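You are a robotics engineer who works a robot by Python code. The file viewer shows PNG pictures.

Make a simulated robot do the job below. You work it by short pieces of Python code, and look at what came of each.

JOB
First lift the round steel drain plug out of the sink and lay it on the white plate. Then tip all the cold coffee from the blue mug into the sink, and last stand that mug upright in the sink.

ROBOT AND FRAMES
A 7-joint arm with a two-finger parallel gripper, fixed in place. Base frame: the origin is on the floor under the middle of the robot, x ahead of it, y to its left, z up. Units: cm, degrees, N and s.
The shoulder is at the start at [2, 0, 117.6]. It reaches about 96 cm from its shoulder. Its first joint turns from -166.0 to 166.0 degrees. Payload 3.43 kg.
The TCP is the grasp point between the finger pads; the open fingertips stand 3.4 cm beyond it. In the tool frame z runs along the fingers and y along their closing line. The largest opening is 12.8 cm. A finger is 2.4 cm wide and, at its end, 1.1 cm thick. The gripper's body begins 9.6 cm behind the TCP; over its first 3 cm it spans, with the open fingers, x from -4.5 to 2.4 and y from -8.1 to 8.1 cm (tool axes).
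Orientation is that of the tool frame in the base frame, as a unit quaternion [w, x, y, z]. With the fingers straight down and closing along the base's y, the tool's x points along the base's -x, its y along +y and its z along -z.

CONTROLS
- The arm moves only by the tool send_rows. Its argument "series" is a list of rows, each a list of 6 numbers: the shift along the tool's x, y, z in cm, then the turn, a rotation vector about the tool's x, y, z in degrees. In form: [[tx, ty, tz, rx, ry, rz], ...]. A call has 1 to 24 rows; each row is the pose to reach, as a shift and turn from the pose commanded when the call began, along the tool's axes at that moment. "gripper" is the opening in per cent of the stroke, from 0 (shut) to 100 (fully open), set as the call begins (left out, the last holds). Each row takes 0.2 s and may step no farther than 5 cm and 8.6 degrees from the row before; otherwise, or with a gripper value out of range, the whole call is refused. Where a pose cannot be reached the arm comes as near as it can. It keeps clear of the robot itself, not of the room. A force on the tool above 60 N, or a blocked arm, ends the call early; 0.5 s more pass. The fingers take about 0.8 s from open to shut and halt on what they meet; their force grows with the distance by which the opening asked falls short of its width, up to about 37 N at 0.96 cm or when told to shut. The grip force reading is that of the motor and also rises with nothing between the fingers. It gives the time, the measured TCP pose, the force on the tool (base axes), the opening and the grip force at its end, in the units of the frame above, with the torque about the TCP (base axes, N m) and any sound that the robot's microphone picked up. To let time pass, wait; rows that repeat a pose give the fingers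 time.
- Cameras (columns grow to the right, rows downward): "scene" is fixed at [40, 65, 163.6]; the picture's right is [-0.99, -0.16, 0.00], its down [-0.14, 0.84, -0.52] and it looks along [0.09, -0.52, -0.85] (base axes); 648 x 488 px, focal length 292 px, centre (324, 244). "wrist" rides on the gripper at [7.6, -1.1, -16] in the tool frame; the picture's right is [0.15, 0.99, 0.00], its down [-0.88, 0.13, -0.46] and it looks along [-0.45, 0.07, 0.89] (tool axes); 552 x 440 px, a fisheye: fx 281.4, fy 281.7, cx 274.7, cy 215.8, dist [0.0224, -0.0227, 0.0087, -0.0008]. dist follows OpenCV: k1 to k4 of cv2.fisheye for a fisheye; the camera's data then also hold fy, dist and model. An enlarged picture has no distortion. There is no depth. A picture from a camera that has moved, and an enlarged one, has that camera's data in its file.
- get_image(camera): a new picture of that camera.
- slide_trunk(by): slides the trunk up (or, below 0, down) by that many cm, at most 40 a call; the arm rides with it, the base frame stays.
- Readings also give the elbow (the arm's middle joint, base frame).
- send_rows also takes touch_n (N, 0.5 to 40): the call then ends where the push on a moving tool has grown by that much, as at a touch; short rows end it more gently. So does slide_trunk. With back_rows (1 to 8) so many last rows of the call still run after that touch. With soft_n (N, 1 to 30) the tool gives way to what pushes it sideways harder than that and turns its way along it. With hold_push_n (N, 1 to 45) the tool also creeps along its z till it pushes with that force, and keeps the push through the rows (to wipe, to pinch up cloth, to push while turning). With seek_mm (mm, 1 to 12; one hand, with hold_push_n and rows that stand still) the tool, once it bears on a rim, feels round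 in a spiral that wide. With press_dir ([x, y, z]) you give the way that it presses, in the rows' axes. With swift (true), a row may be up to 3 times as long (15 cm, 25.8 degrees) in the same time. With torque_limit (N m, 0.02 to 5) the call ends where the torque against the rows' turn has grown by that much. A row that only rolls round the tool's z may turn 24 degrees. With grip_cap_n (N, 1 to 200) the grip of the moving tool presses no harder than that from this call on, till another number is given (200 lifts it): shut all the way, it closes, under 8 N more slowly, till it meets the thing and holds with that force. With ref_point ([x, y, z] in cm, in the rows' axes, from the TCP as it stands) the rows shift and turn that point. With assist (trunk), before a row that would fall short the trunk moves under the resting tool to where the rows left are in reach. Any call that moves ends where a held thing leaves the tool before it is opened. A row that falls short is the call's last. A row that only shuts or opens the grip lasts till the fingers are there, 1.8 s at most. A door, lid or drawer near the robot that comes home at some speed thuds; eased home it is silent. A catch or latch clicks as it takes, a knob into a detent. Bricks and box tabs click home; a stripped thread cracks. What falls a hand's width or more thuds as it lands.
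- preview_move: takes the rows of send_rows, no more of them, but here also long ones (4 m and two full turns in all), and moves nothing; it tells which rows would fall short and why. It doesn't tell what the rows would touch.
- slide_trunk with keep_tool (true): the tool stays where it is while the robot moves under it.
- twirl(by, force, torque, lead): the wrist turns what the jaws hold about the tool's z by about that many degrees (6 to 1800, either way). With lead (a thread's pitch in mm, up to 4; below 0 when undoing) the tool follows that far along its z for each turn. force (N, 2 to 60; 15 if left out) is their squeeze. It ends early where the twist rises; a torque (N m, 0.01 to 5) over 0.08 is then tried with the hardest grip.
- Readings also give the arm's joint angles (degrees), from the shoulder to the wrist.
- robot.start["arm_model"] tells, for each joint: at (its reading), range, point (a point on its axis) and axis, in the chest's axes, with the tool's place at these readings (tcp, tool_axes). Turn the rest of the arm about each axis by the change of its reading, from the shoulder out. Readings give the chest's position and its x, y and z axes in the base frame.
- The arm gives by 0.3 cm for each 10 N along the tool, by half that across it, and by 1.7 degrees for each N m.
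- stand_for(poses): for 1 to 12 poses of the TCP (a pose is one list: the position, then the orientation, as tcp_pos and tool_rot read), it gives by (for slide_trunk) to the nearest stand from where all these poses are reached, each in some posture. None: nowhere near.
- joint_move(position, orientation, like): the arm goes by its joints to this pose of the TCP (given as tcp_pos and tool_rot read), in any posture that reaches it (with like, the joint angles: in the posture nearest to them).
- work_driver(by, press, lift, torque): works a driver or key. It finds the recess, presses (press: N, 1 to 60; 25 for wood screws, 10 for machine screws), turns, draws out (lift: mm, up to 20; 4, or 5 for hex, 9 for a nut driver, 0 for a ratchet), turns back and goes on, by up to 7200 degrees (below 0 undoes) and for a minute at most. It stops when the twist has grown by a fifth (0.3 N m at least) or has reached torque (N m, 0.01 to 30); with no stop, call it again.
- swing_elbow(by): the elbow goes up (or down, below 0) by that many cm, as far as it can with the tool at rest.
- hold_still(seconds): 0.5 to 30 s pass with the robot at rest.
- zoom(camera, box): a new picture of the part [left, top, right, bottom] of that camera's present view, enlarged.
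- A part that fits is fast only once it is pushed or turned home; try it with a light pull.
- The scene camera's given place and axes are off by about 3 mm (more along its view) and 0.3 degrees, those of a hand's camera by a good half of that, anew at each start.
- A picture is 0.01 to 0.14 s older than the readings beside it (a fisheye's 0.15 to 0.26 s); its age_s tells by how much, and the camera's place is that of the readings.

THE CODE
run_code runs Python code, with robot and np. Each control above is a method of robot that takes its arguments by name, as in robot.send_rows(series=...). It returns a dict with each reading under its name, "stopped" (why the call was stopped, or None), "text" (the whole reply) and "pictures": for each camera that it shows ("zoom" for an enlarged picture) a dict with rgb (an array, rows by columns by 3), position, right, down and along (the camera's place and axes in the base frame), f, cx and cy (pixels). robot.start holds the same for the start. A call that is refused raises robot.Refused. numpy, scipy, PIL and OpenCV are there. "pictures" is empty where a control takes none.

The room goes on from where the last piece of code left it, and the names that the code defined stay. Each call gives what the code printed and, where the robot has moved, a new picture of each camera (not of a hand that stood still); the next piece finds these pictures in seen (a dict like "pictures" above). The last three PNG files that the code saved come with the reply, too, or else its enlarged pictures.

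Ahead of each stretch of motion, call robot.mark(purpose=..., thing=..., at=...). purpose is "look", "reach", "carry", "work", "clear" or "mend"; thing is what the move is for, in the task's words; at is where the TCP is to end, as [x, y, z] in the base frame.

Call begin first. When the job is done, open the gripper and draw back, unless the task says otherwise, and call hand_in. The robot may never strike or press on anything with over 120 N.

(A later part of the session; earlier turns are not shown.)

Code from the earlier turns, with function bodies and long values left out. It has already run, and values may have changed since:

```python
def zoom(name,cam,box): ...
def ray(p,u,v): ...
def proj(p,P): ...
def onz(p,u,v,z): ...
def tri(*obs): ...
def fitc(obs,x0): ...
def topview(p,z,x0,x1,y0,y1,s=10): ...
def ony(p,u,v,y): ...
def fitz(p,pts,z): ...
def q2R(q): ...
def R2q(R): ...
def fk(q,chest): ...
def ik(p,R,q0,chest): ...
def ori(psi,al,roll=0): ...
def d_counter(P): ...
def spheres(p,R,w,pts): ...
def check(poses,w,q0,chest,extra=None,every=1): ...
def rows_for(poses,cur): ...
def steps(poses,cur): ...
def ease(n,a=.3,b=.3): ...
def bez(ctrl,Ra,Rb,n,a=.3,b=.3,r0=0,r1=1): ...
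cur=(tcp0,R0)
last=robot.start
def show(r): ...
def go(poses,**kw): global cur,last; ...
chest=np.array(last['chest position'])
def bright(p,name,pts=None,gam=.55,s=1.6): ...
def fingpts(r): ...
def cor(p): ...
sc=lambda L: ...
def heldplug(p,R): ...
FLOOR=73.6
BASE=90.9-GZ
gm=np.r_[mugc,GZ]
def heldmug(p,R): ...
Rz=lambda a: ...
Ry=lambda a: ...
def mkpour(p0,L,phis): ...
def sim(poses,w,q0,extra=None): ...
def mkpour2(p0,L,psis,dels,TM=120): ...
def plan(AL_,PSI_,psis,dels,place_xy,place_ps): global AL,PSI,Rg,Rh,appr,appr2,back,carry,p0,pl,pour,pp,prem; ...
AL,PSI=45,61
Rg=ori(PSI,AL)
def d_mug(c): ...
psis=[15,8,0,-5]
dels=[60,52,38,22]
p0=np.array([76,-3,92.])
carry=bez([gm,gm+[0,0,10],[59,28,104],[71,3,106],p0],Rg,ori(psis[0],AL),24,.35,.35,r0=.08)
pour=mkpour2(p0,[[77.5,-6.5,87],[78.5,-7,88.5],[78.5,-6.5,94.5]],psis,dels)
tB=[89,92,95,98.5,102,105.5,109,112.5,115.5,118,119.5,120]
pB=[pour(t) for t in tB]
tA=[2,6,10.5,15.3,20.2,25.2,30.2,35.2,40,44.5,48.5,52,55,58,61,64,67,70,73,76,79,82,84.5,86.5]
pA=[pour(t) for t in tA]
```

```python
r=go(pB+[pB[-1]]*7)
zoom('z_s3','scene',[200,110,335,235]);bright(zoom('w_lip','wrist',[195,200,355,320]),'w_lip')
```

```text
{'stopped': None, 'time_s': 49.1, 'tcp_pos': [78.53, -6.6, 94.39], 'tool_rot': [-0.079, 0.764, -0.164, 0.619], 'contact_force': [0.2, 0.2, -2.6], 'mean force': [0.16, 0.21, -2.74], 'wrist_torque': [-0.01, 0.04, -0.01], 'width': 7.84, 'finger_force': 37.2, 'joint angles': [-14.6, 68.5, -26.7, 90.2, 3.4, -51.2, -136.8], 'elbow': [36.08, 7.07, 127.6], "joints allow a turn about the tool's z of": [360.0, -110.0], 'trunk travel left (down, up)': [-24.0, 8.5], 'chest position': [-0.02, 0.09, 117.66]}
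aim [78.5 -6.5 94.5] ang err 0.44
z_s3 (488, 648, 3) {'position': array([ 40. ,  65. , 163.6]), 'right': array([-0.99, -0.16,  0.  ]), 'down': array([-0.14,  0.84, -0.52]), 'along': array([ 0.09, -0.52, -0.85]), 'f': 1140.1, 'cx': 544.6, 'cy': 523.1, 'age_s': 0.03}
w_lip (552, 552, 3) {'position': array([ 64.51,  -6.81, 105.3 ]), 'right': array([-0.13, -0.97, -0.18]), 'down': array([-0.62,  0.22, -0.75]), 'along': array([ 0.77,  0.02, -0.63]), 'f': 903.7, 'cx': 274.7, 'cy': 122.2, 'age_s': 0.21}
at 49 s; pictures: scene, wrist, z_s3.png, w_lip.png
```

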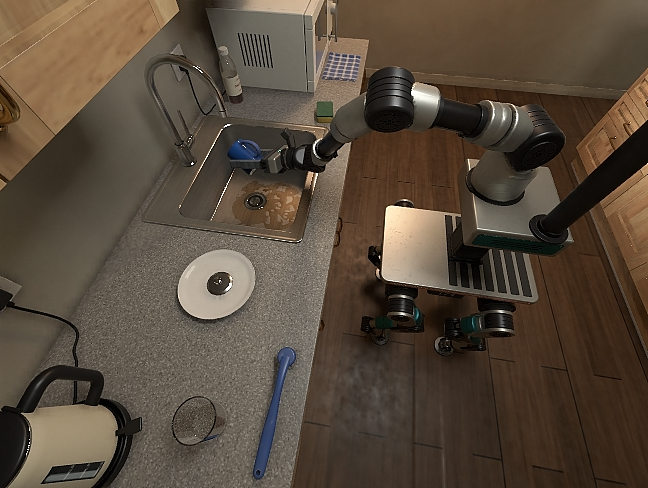

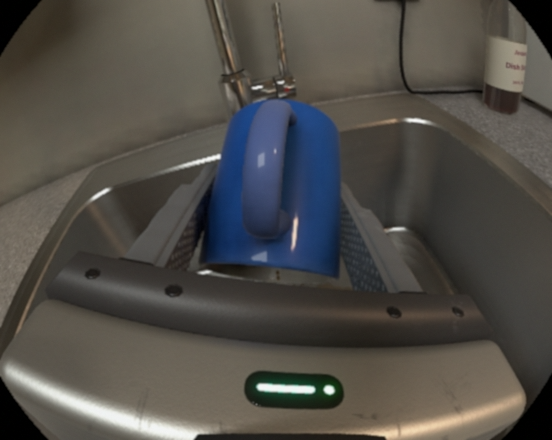

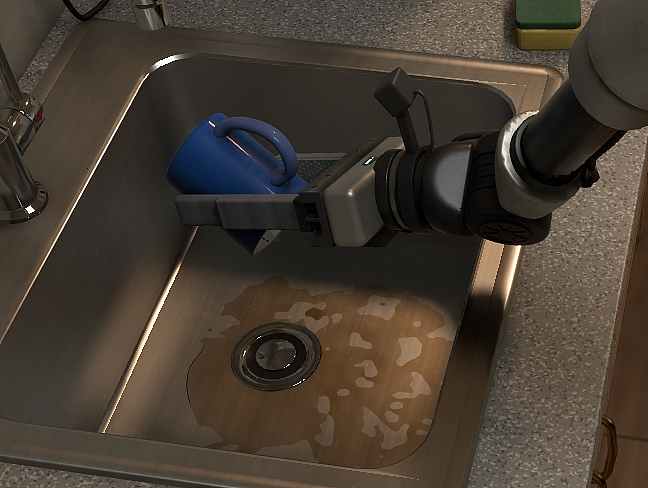

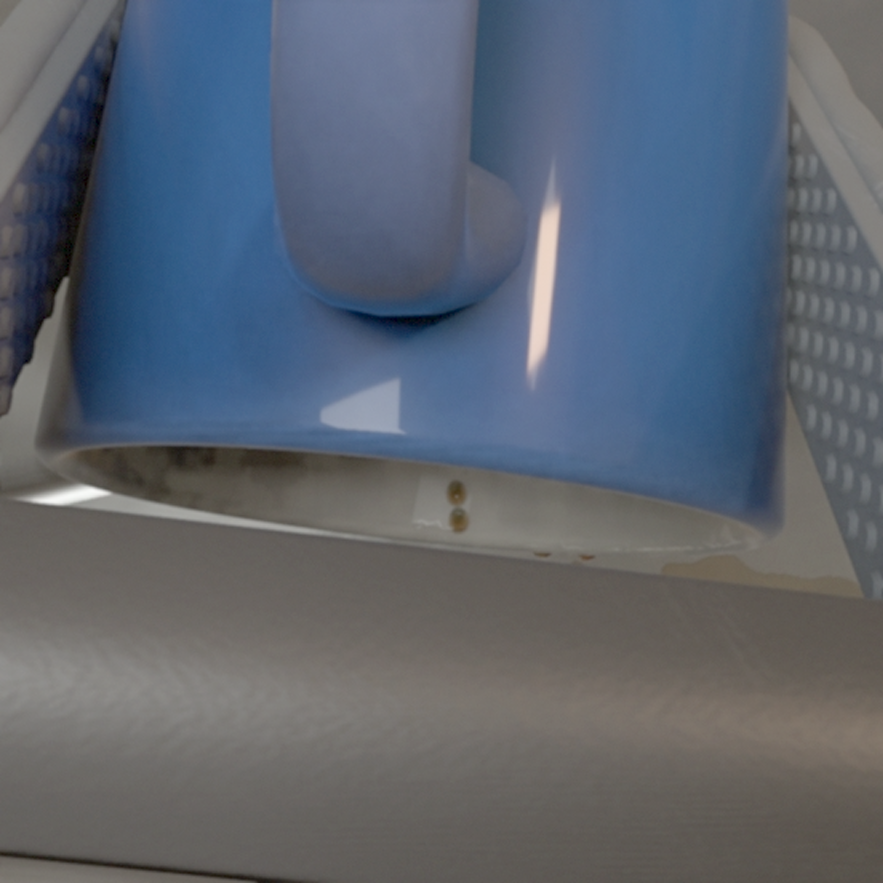

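```python
def mkback(xy,ps,h=1.3):
    pl=np.r_[xy,FLOOR-BASE+.1+h]
    return bez([cur[0],cur[0]*.6+pl*.4+[-1,0,5],pl+[-1,0,8],pl],cur[1],ori(ps,AL),24,.1,.22,r1=.93)
for xy,ps in (([83,6],20),([82,6.5],15),([82,7],28),([82,-15.5],-10),([82,-15.5],-20),([83,-15],-28),([83.5,-14.5],-5)):
    b=mkback(xy,ps,0);q,s=sim(b,8,last['joint angles'],heldmug);print(xy,ps,steps(b,cur),s,'drain gap %.1f'%(np.linalg.norm(np.array(xy)-[79.3,-5])-4.7-3.85))
```

```text
[83, 6] 20 [1.02 7.6 ] q [  2.  84.   4.  48.  66.  13. -84.] dq 4 err 0.00 minj4 48 ctr 3.7 wrist@0 tap 9.3 held@0 drain gap 3.1
[82, 6.5] 15 [1.03 7.71] q [  5.  82.  14.  55.  69.   3. -91.] dq 4 err 0.00 minj4 55 ctr 3.1 wrist@23 tap 9.3 held@0 drain gap 3.3
[82, 7] 28 [1.05 7.42] q [  6.  85.  12.  48.  55.  17. -86.] dq 4 err 0.00 minj4 48 ctr 3.7 wrist@0 tap 9.3 held@0 drain gap 3.8
[82, -15.5] -10 [0.9 8.3] q [  8.  83.  -7.  51.  81.   4. -75.] dq 14 err 0.01 minj4 51 ctr 1.9 cam@15 tap 9.4 held@0 drain gap 2.3
[82, -15.5] -20 [0.9  8.55] q [ 18.  85.  23.  50.  81. -19. -95.] dq 5 err 0.00 minj4 50 ctr 1.5 wrist@6 tap 9.4 held@0 drain gap 2.3
[83, -15] -28 [0.9  8.75] q [ 16.  90.  28.  41.  86. -28. -98.] dq 4 err 0.00 minj4 41 ctr 0.3 wrist@7 tap 9.4 held@0 drain gap 2.1
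[83.5, -14.5] -5 [0.89 8.18] q [  7.  86. -13.  44.  72.  11. -65.] dq 8 err 0.00 minj4 44 ctr 3.2 wrist@2 tap 9.2 body@7 drain gap 1.8
at 49 s; pictures: none, as the robot has not moved
```

```python
b=mkback([82.5,6],24,1.3);print(steps(b,cur));check(b,8,last['joint angles'],chest,heldmug,every=3)
Rf=b[-1][1];dn=[(b[-1][0]-[0,0,d],Rf) for d in (.35,.7,.95,1.15,1.35,1.55,1.75,1.95,2.15,2.35)]
t=robot.preview_move(series=rows_for(b[1:]+dn[-1:],cur))['text'];print(t)
if 'every row is in reach' in t:
    robot.mark(purpose='carry',thing='blue mug',at=[float(v) for v in b[-1][0]-[0,0,1.3]])
    r=go(b)
    if not r['stopped'] and np.linalg.norm(np.array(r['contact_force'])-[0,0,-2.7])<3.5 and np.linalg.norm(np.array(r['tcp_pos'])-b[-1][0])<.4:
        r=go(dn,touch_n=3.5)
zoom('z_s3','scene',[190,130,335,250]);0
```

```text
[0.98 7.51]
0 [78.5 -6.2 94.5] q [ -15.   68.  -26.   90.    5.  -50. -136.] err 0.00 ctr 3.7 wrist fing/held 9.0 tap 9.3 held
3 [79.  -3.6 93.7] q [ -14.   65.  -19.   88.   12.  -39. -129.] err 0.00 ctr 4.9 body fing/held 8.5 tap 10.1 held
6 [79.6 -1.1 92.3] q [ -12.   63.  -12.   84.   22.  -27. -121.] err 0.00 ctr 5.1 body fing/held 7.7 tap 10.2 body
9 [80.2  1.2 90.6] q [  -9.   64.   -7.   78.   32.  -16. -114.] err 0.00 ctr 5.7 body fing/held 7.4 tap 9.0 body
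12 [80.9  3.1 88.5] q [  -6.   66.   -3.   71.   41.   -6. -106.] err 0.00 ctr 6.9 body fing/held 7.1 tap 8.9 body
15 [81.5  4.7 86.1] q [ -2.  70.   1.  64.  49.   3. -98.] err 0.00 ctr 6.6 cam fing/held 5.8 tap 10.6 body
18 [82.1  5.6 83.4] q [  3.  76.   6.  57.  57.  10. -90.] err 0.00 ctr 5.3 cam fing/held 3.7 tap 12.1 wrist
21 [82.4  6.  81. ] q [  5.  81.   9.  51.  60.  15. -86.] err 0.00 ctr 5.2 cam fing/held 1.9 tap 13.0 wrist
23 [82.5  6.  80.4] q [  5.  82.   9.  50.  60.  15. -85.] err 0.00 ctr 5.0 wrist fing/held 1.3 tap 13.3 wrist
every row is in reach
{'stopped': None, 'time_s': 54.3, 'tcp_pos': [82.52, 5.91, 80.38], 'tool_rot': [0.373, -0.192, 0.904, 0.078], 'contact_force': [-0.4, 0.3, -3.0], 'wrist_torque': [-0.01, -0.04, 0.0], 'width': 7.84, 'finger_force': 36.4, 'joint angles': [4.4, 81.9, 7.8, 50.9, 61.7, 14.8, -86.3], 'elbow': [38.25, -2.12, 119.12], "joints allow a turn about the tool's z of": [260.0, -170.0], 'trunk travel left (down, up)': [-24.0, 8.5], 'chest position': [-0.02, 0.09, 117.62]}
aim [82.5  6.  80.4] ang err 0.23
{'stopped': "stopped in row 6: the force on the tool changed by as much as was asked; the commanded pose now lies on the row's line, as far along as the tool got", 'time_s': 56.0, 'tcp_pos': [82.57, 6.07, 79.48], 'tool_rot': [0.373, -0.192, 0.904, 0.08], 'contact_force': [-0.1, -0.3, -1.8], 'wrist_torque': [0.04, -0.02, -0.02], 'width': 7.84, 'finger_force': 37.4, 'joint angles': [4.3, 83.5, 7.7, 49.2, 61.3, 15.1, -85.8], 'elbow': [38.39, -2.24, 117.79], "joints allow a turn about the tool's z of": [260.0, -170.0], 'trunk travel left (down, up)': [-24.0, 8.5], 'chest position': [-0.03, 0.09, 117.61], 'stopped in row 6': "the force on the tool changed by as much as was asked; the commanded pose now lies on the row's line, as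 far along as the tool got"}
aim [82.5   6.   78.05] ang err 0.16
z_s3 (488, 648, 3) {'position': array([ 40. ,  65. , 163.6]), 'right': array([-0.99, -0.16,  0.  ]), 'down': array([-0.14,  0.84, -0.52]), 'along': array([ 0.09, -0.52, -0.85]), 'f': 1187.6, 'cx': 574.1, 'cy': 463.6, 'age_s': 0.034}
at 56 s; pictures: scene, wrist, z_s3.png
```

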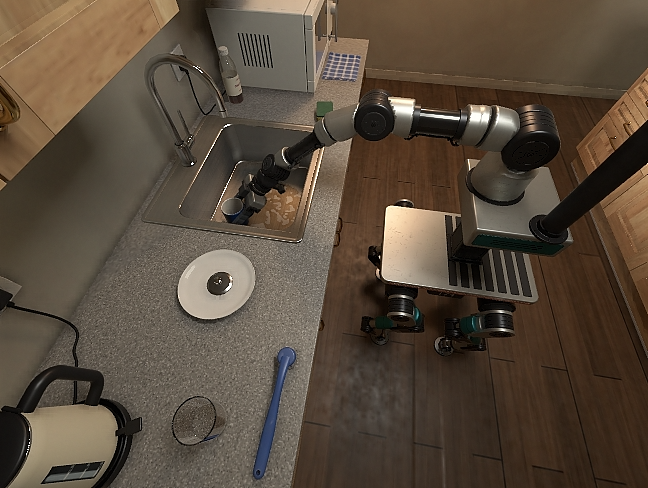

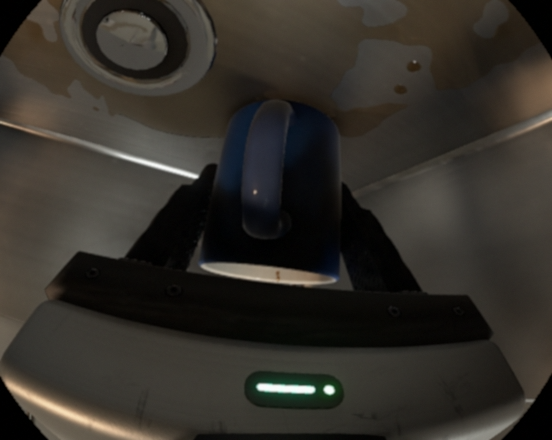

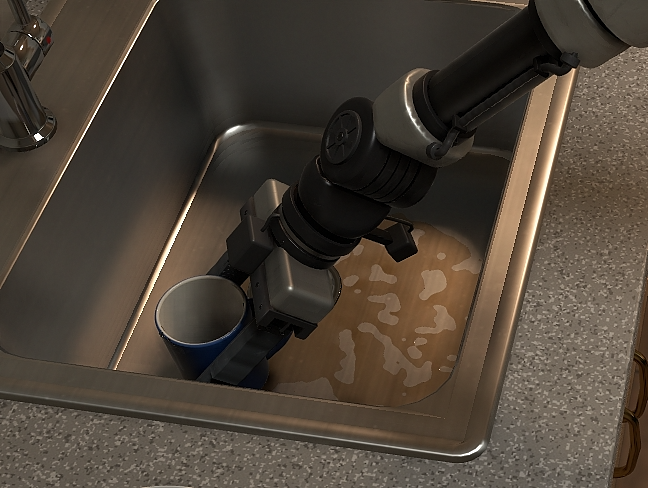

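```python
endp=np.array([67.,6,107.]);Re=ori(15,15)
out=[cur,cur]+bez([cur[0],cur[0]+[-2.7,-1.2,9],[72,3.5,96],endp],cur[1],Re,14,.3,.35,r0=.3)
print(steps(out,cur));check(out,11,last['joint angles'],chest,every=2)
mc=cur[0][:2].copy()
md=[round(float(min(np.hypot(max(np.linalg.norm(c[:2]-mc)-4.05,0),max(c[2]-83.5,0))-r for n,c,r in spheres(p,R,12.3,None))),1) for p,R in out];print(md)
t=robot.preview_move(series=rows_for(out,cur))['text'];print(t)
s=sim(out,11,last['joint angles'])[1];print(s)
import re
if 'every row is in reach' in t and min(md)>1 and float(re.search(r'ctr (\S+)',s)[1])>3 and float(re.search(r'tap (\S+)',s)[1])>4:
    robot.mark(purpose='clear',thing='blue mug',at=[float(v) for v in endp])
    r=go(out,gripper=87)
    zoom('z_s3','scene',[165,130,345,335])
    wp=robot.get_image(camera='wrist')['pictures']['wrist'];u,v=proj(wp,np.r_[mc,81])[0];bright(zoom('w_fin','wrist',[int(u-48),int(v-48),int(u+48),int(v+48)]),'w_fin')
```

```text
[2.98 4.16]
0 [82.6  6.1 79.5] q [  4.  84.   7.  48.  61.  15. -85.] err 0.00 ctr 4.5 wrist fing/held 3.0 tap 13.8 wrist
2 [82.4  6.  80. ] q [  4.  83.   8.  50.  61.  15. -86.] err 0.00 ctr 4.7 wrist fing/held 3.5 tap 13.5 wrist
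4 [80.9  5.5 83.6] q [  8.  75.  13.  60.  62.  12. -91.] err 0.00 ctr 3.7 cam fing/held 4.8 tap 12.5 wrist
6 [78.1  4.9 88.7] q [ 11.  65.  15.  73.  63.  10. -93.] err 0.00 ctr 3.1 cam fing/held 5.4 tap 11.7 body
8 [74.8  4.6 93.7] q [ -3.  55.  -6.  79.  55.  21. -69.] err 0.00 ctr 9.5 cam fing/held 5.8 tap 8.7 body
10 [71.6  4.7 98.7] q [-13.  49. -20.  81.  46.  32. -50.] err 0.00 ctr 15.6 body fing/held 7.6 tap 8.5 body
12 [ 68.7   5.3 103.5] q [-21.  45. -29.  79.  37.  45. -37.] err 0.00 ctr 20.5 body fing/held 10.8 tap 10.2 body
14 [ 67.2   5.9 106.6] q [-24.  44. -33.  76.  33.  53. -31.] err 0.00 ctr 23.7 body fing/held 13.2 tap 11.2 finger
15 [ 67.   6. 107.] q [-24.  44. -33.  76.  32.  54. -30.] err 0.00 ctr 24.2 body fing/held 13.5 tap 11.3 finger
[1.4, 1.4, 1.4, 1.4, 1.3, 1.4, 3.2, 5.5, 8.1, 10.7, 13.5, 16.2, 18.8, 20.8, 22.1, 22.6]
every row is in reach
q [-24.  44. -33.  76.  32.  54. -30.] dq 13 err 0.00 minj4 48 ctr 2.6 cam@5 tap 8.2 body@9
at 56 s; pictures: scene, wrist
```

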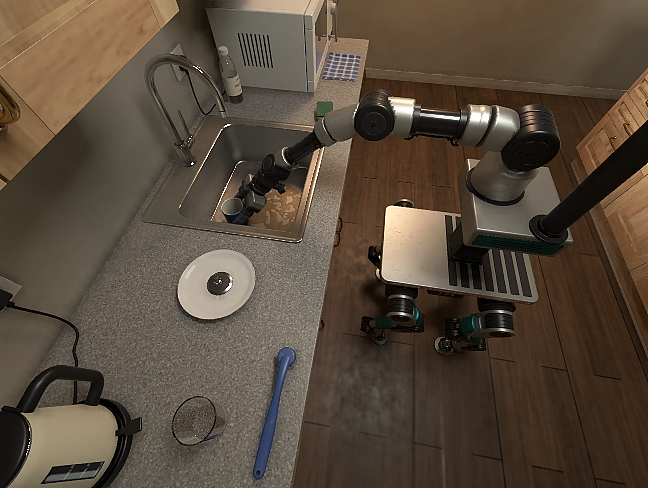

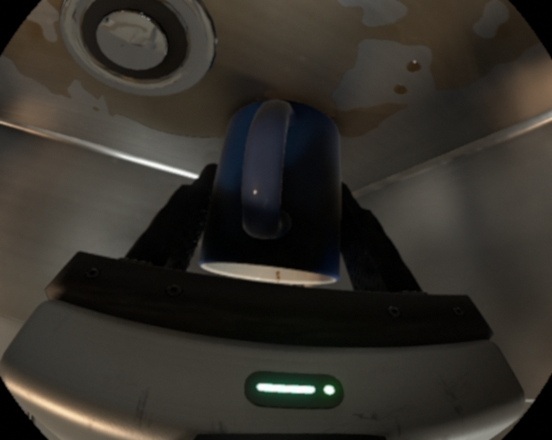

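```python
Re=ori(50,22);endp=np.array([67.5,8,107.])
out=[cur,cur]+bez([cur[0],cur[0]+[-1.3,-.6,10],[74,4,97],endp],cur[1],Re,14,.3,.35,r0=.12)
print(steps(out,cur));check(out,11,last['joint angles'],chest,every=2)
md=[round(float(min(np.hypot(max(np.linalg.norm(c[:2]-mc)-4.05,0),max(c[2]-83.5,0))-r for n,c,r in spheres(p,R,12.3,None))),1) for p,R in out];print(md)
t=robot.preview_move(series=rows_for(out,cur))['text'];print(t)
s=sim(out,11,last['joint angles'])[1];print(s)
if 'every row is in reach' in t and min(md)>1 and float(re.search(r'ctr (\S+)',s)[1])>3 and float(re.search(r'tap (\S+)',s)[1])>4:
    robot.mark(purpose='clear',thing='blue mug',at=[float(v) for v in endp])
    r=go(out,gripper=87)
    zoom('z_s3','scene',[165,130,345,335])
    wp=robot.get_image(camera='wrist')['pictures']['wrist'];u,v=proj(wp,np.r_[mc,81])[0];bright(zoom('w_fin','wrist',[int(u-48),int(v-48),int(u+48),int(v+48)]),'w_fin')
```

```text
[2.99 3.67]
0 [82.6  6.1 79.5] q [  4.  84.   7.  48.  61.  15. -85.] err 0.00 ctr 4.5 wrist fing/held 3.0 tap 13.8 wrist
2 [82.5  6.  80. ] q [  4.  83.   8.  50.  61.  15. -86.] err 0.00 ctr 4.8 wrist fing/held 3.6 tap 13.5 wrist
4 [81.6  5.8 83.9] q [  5.  76.   8.  57.  61.  15. -86.] err 0.00 ctr 4.5 cam fing/held 4.6 tap 11.6 wrist
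6 [79.3  5.4 89.3] q [  2.  67.  -0.  64.  55.  24. -79.] err 0.00 ctr 6.3 cam fing/held 5.1 tap 9.5 body
8 [76.2  5.3 94.4] q [ -1.  59.  -6.  69.  50.  32. -75.] err 0.00 ctr 11.2 cam fing/held 5.6 tap 5.5 body
10 [72.8  5.8 99.3] q [ -4.  51. -10.  73.  43.  40. -72.] err 0.00 ctr 15.8 body fing/held 7.7 tap 4.8 body
12 [ 69.6   6.9 103.8] q [ -7.  46. -13.  75.  38.  48. -70.] err 0.00 ctr 20.2 body fing/held 10.9 tap 6.7 body
14 [ 67.7   7.9 106.6] q [-10.  43. -15.  75.  34.  53. -68.] err 0.00 ctr 23.1 body fing/held 12.9 tap 8.2 body
15 [ 67.5   8.  107. ] q [-10.  42. -15.  74.  33.  54. -68.] err 0.00 ctr 23.5 body fing/held 13.2 tap 8.4 body
[1.4, 1.4, 1.4, 1.4, 1.3, 1.4, 3.3, 5.7, 8.1, 10.5, 12.9, 15.3, 17.5, 19.3, 20.5, 20.9]
every row is in reach
q [-10.  42. -15.  74.  33.  54. -68.] dq 5 err 0.00 minj4 48 ctr 4.5 cam@4 tap 4.6 body@9
{'stopped': None, 'time_s': 60.1, 'tcp_pos': [67.44, 8.08, 106.92], 'tool_rot': [0.172, -0.414, 0.89, 0.079], 'contact_force': [-0.8, -0.7, 0.3], 'wrist_torque': [-0.01, -0.01, 0.0], 'width': 11.12, 'finger_force': 0.0, 'joint angles': [-9.7, 42.0, -14.6, 74.8, 33.0, 54.0, -67.3], 'elbow': [28.42, 3.52, 141.94], "joints allow a turn about the tool's z of": [250.0, -150.0], 'trunk travel left (down, up)': [-24.0, 8.5], 'chest position': [-0.04, 0.09, 117.61]}
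aim [ 67.5   8.  107. ] ang err 0.24
z_s3 (488, 648, 3) {'position': array([ 40. ,  65. , 163.6]), 'right': array([-0.99, -0.16,  0.  ]), 'down': array([-0.14,  0.84, -0.52]), 'along': array([ 0.09, -0.52, -0.85]), 'f': 695.2, 'cx': 488.3, 'cy': 271.4, 'age_s': 0.02}
w_fin (552, 552, 3) {'position': array([ 59.99,  -2.75, 118.97]), 'right': array([-0.84,  0.53, -0.06]), 'down': array([0.32, 0.58, 0.75]), 'along': array([ 0.43,  0.62, -0.66]), 'f': 1238.0, 'cx': 683.7, 'cy': 810.5, 'age_s': 0.2}
at 60 s; pictures: scene, wrist, z_s3.png, w_fin.png
```

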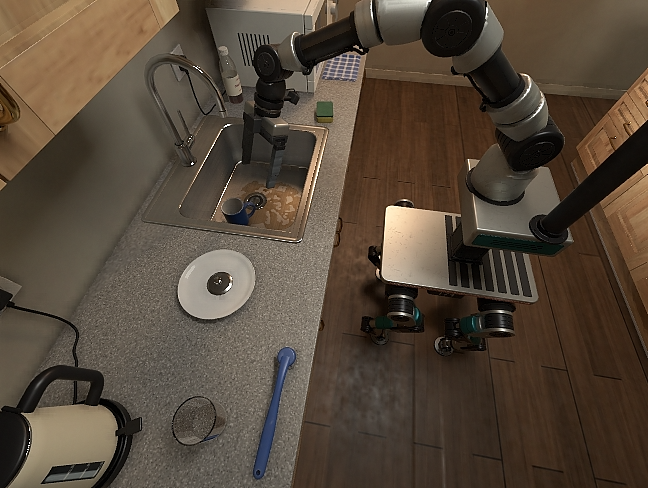

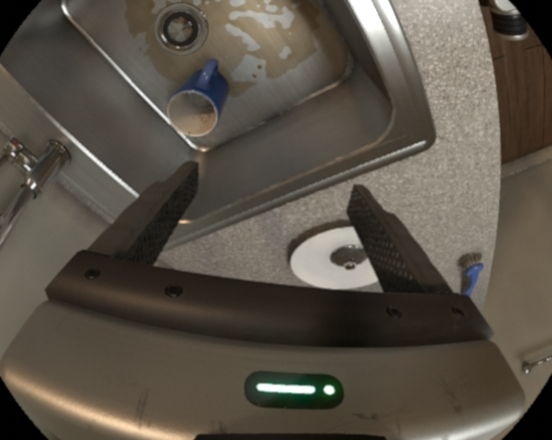

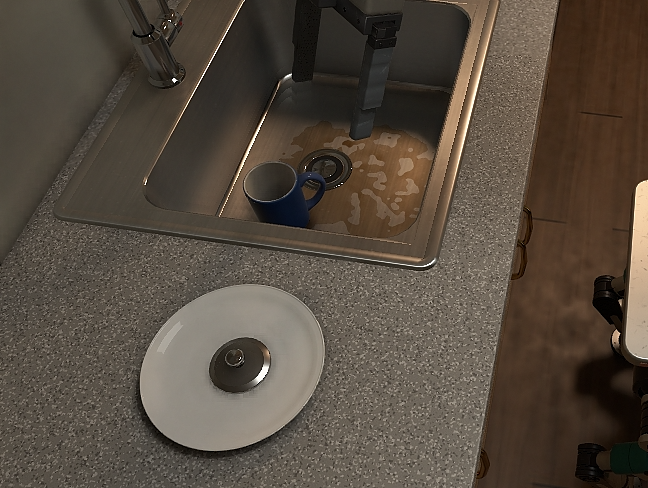

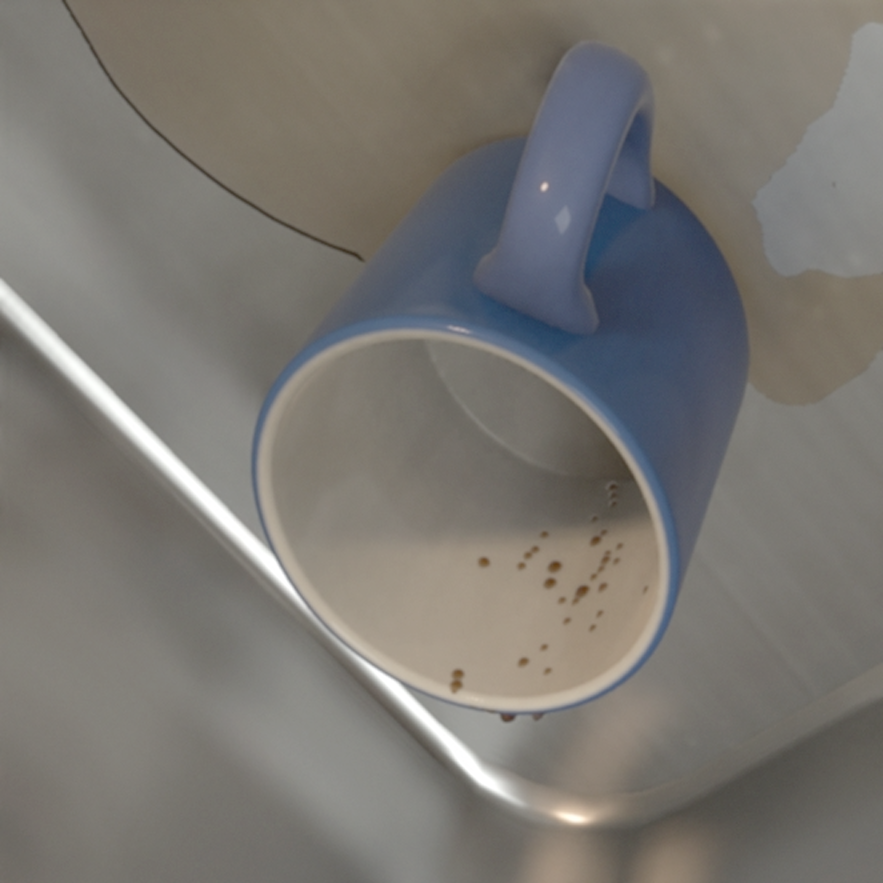

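Request:
hand_in()

```text
Handed in.
```

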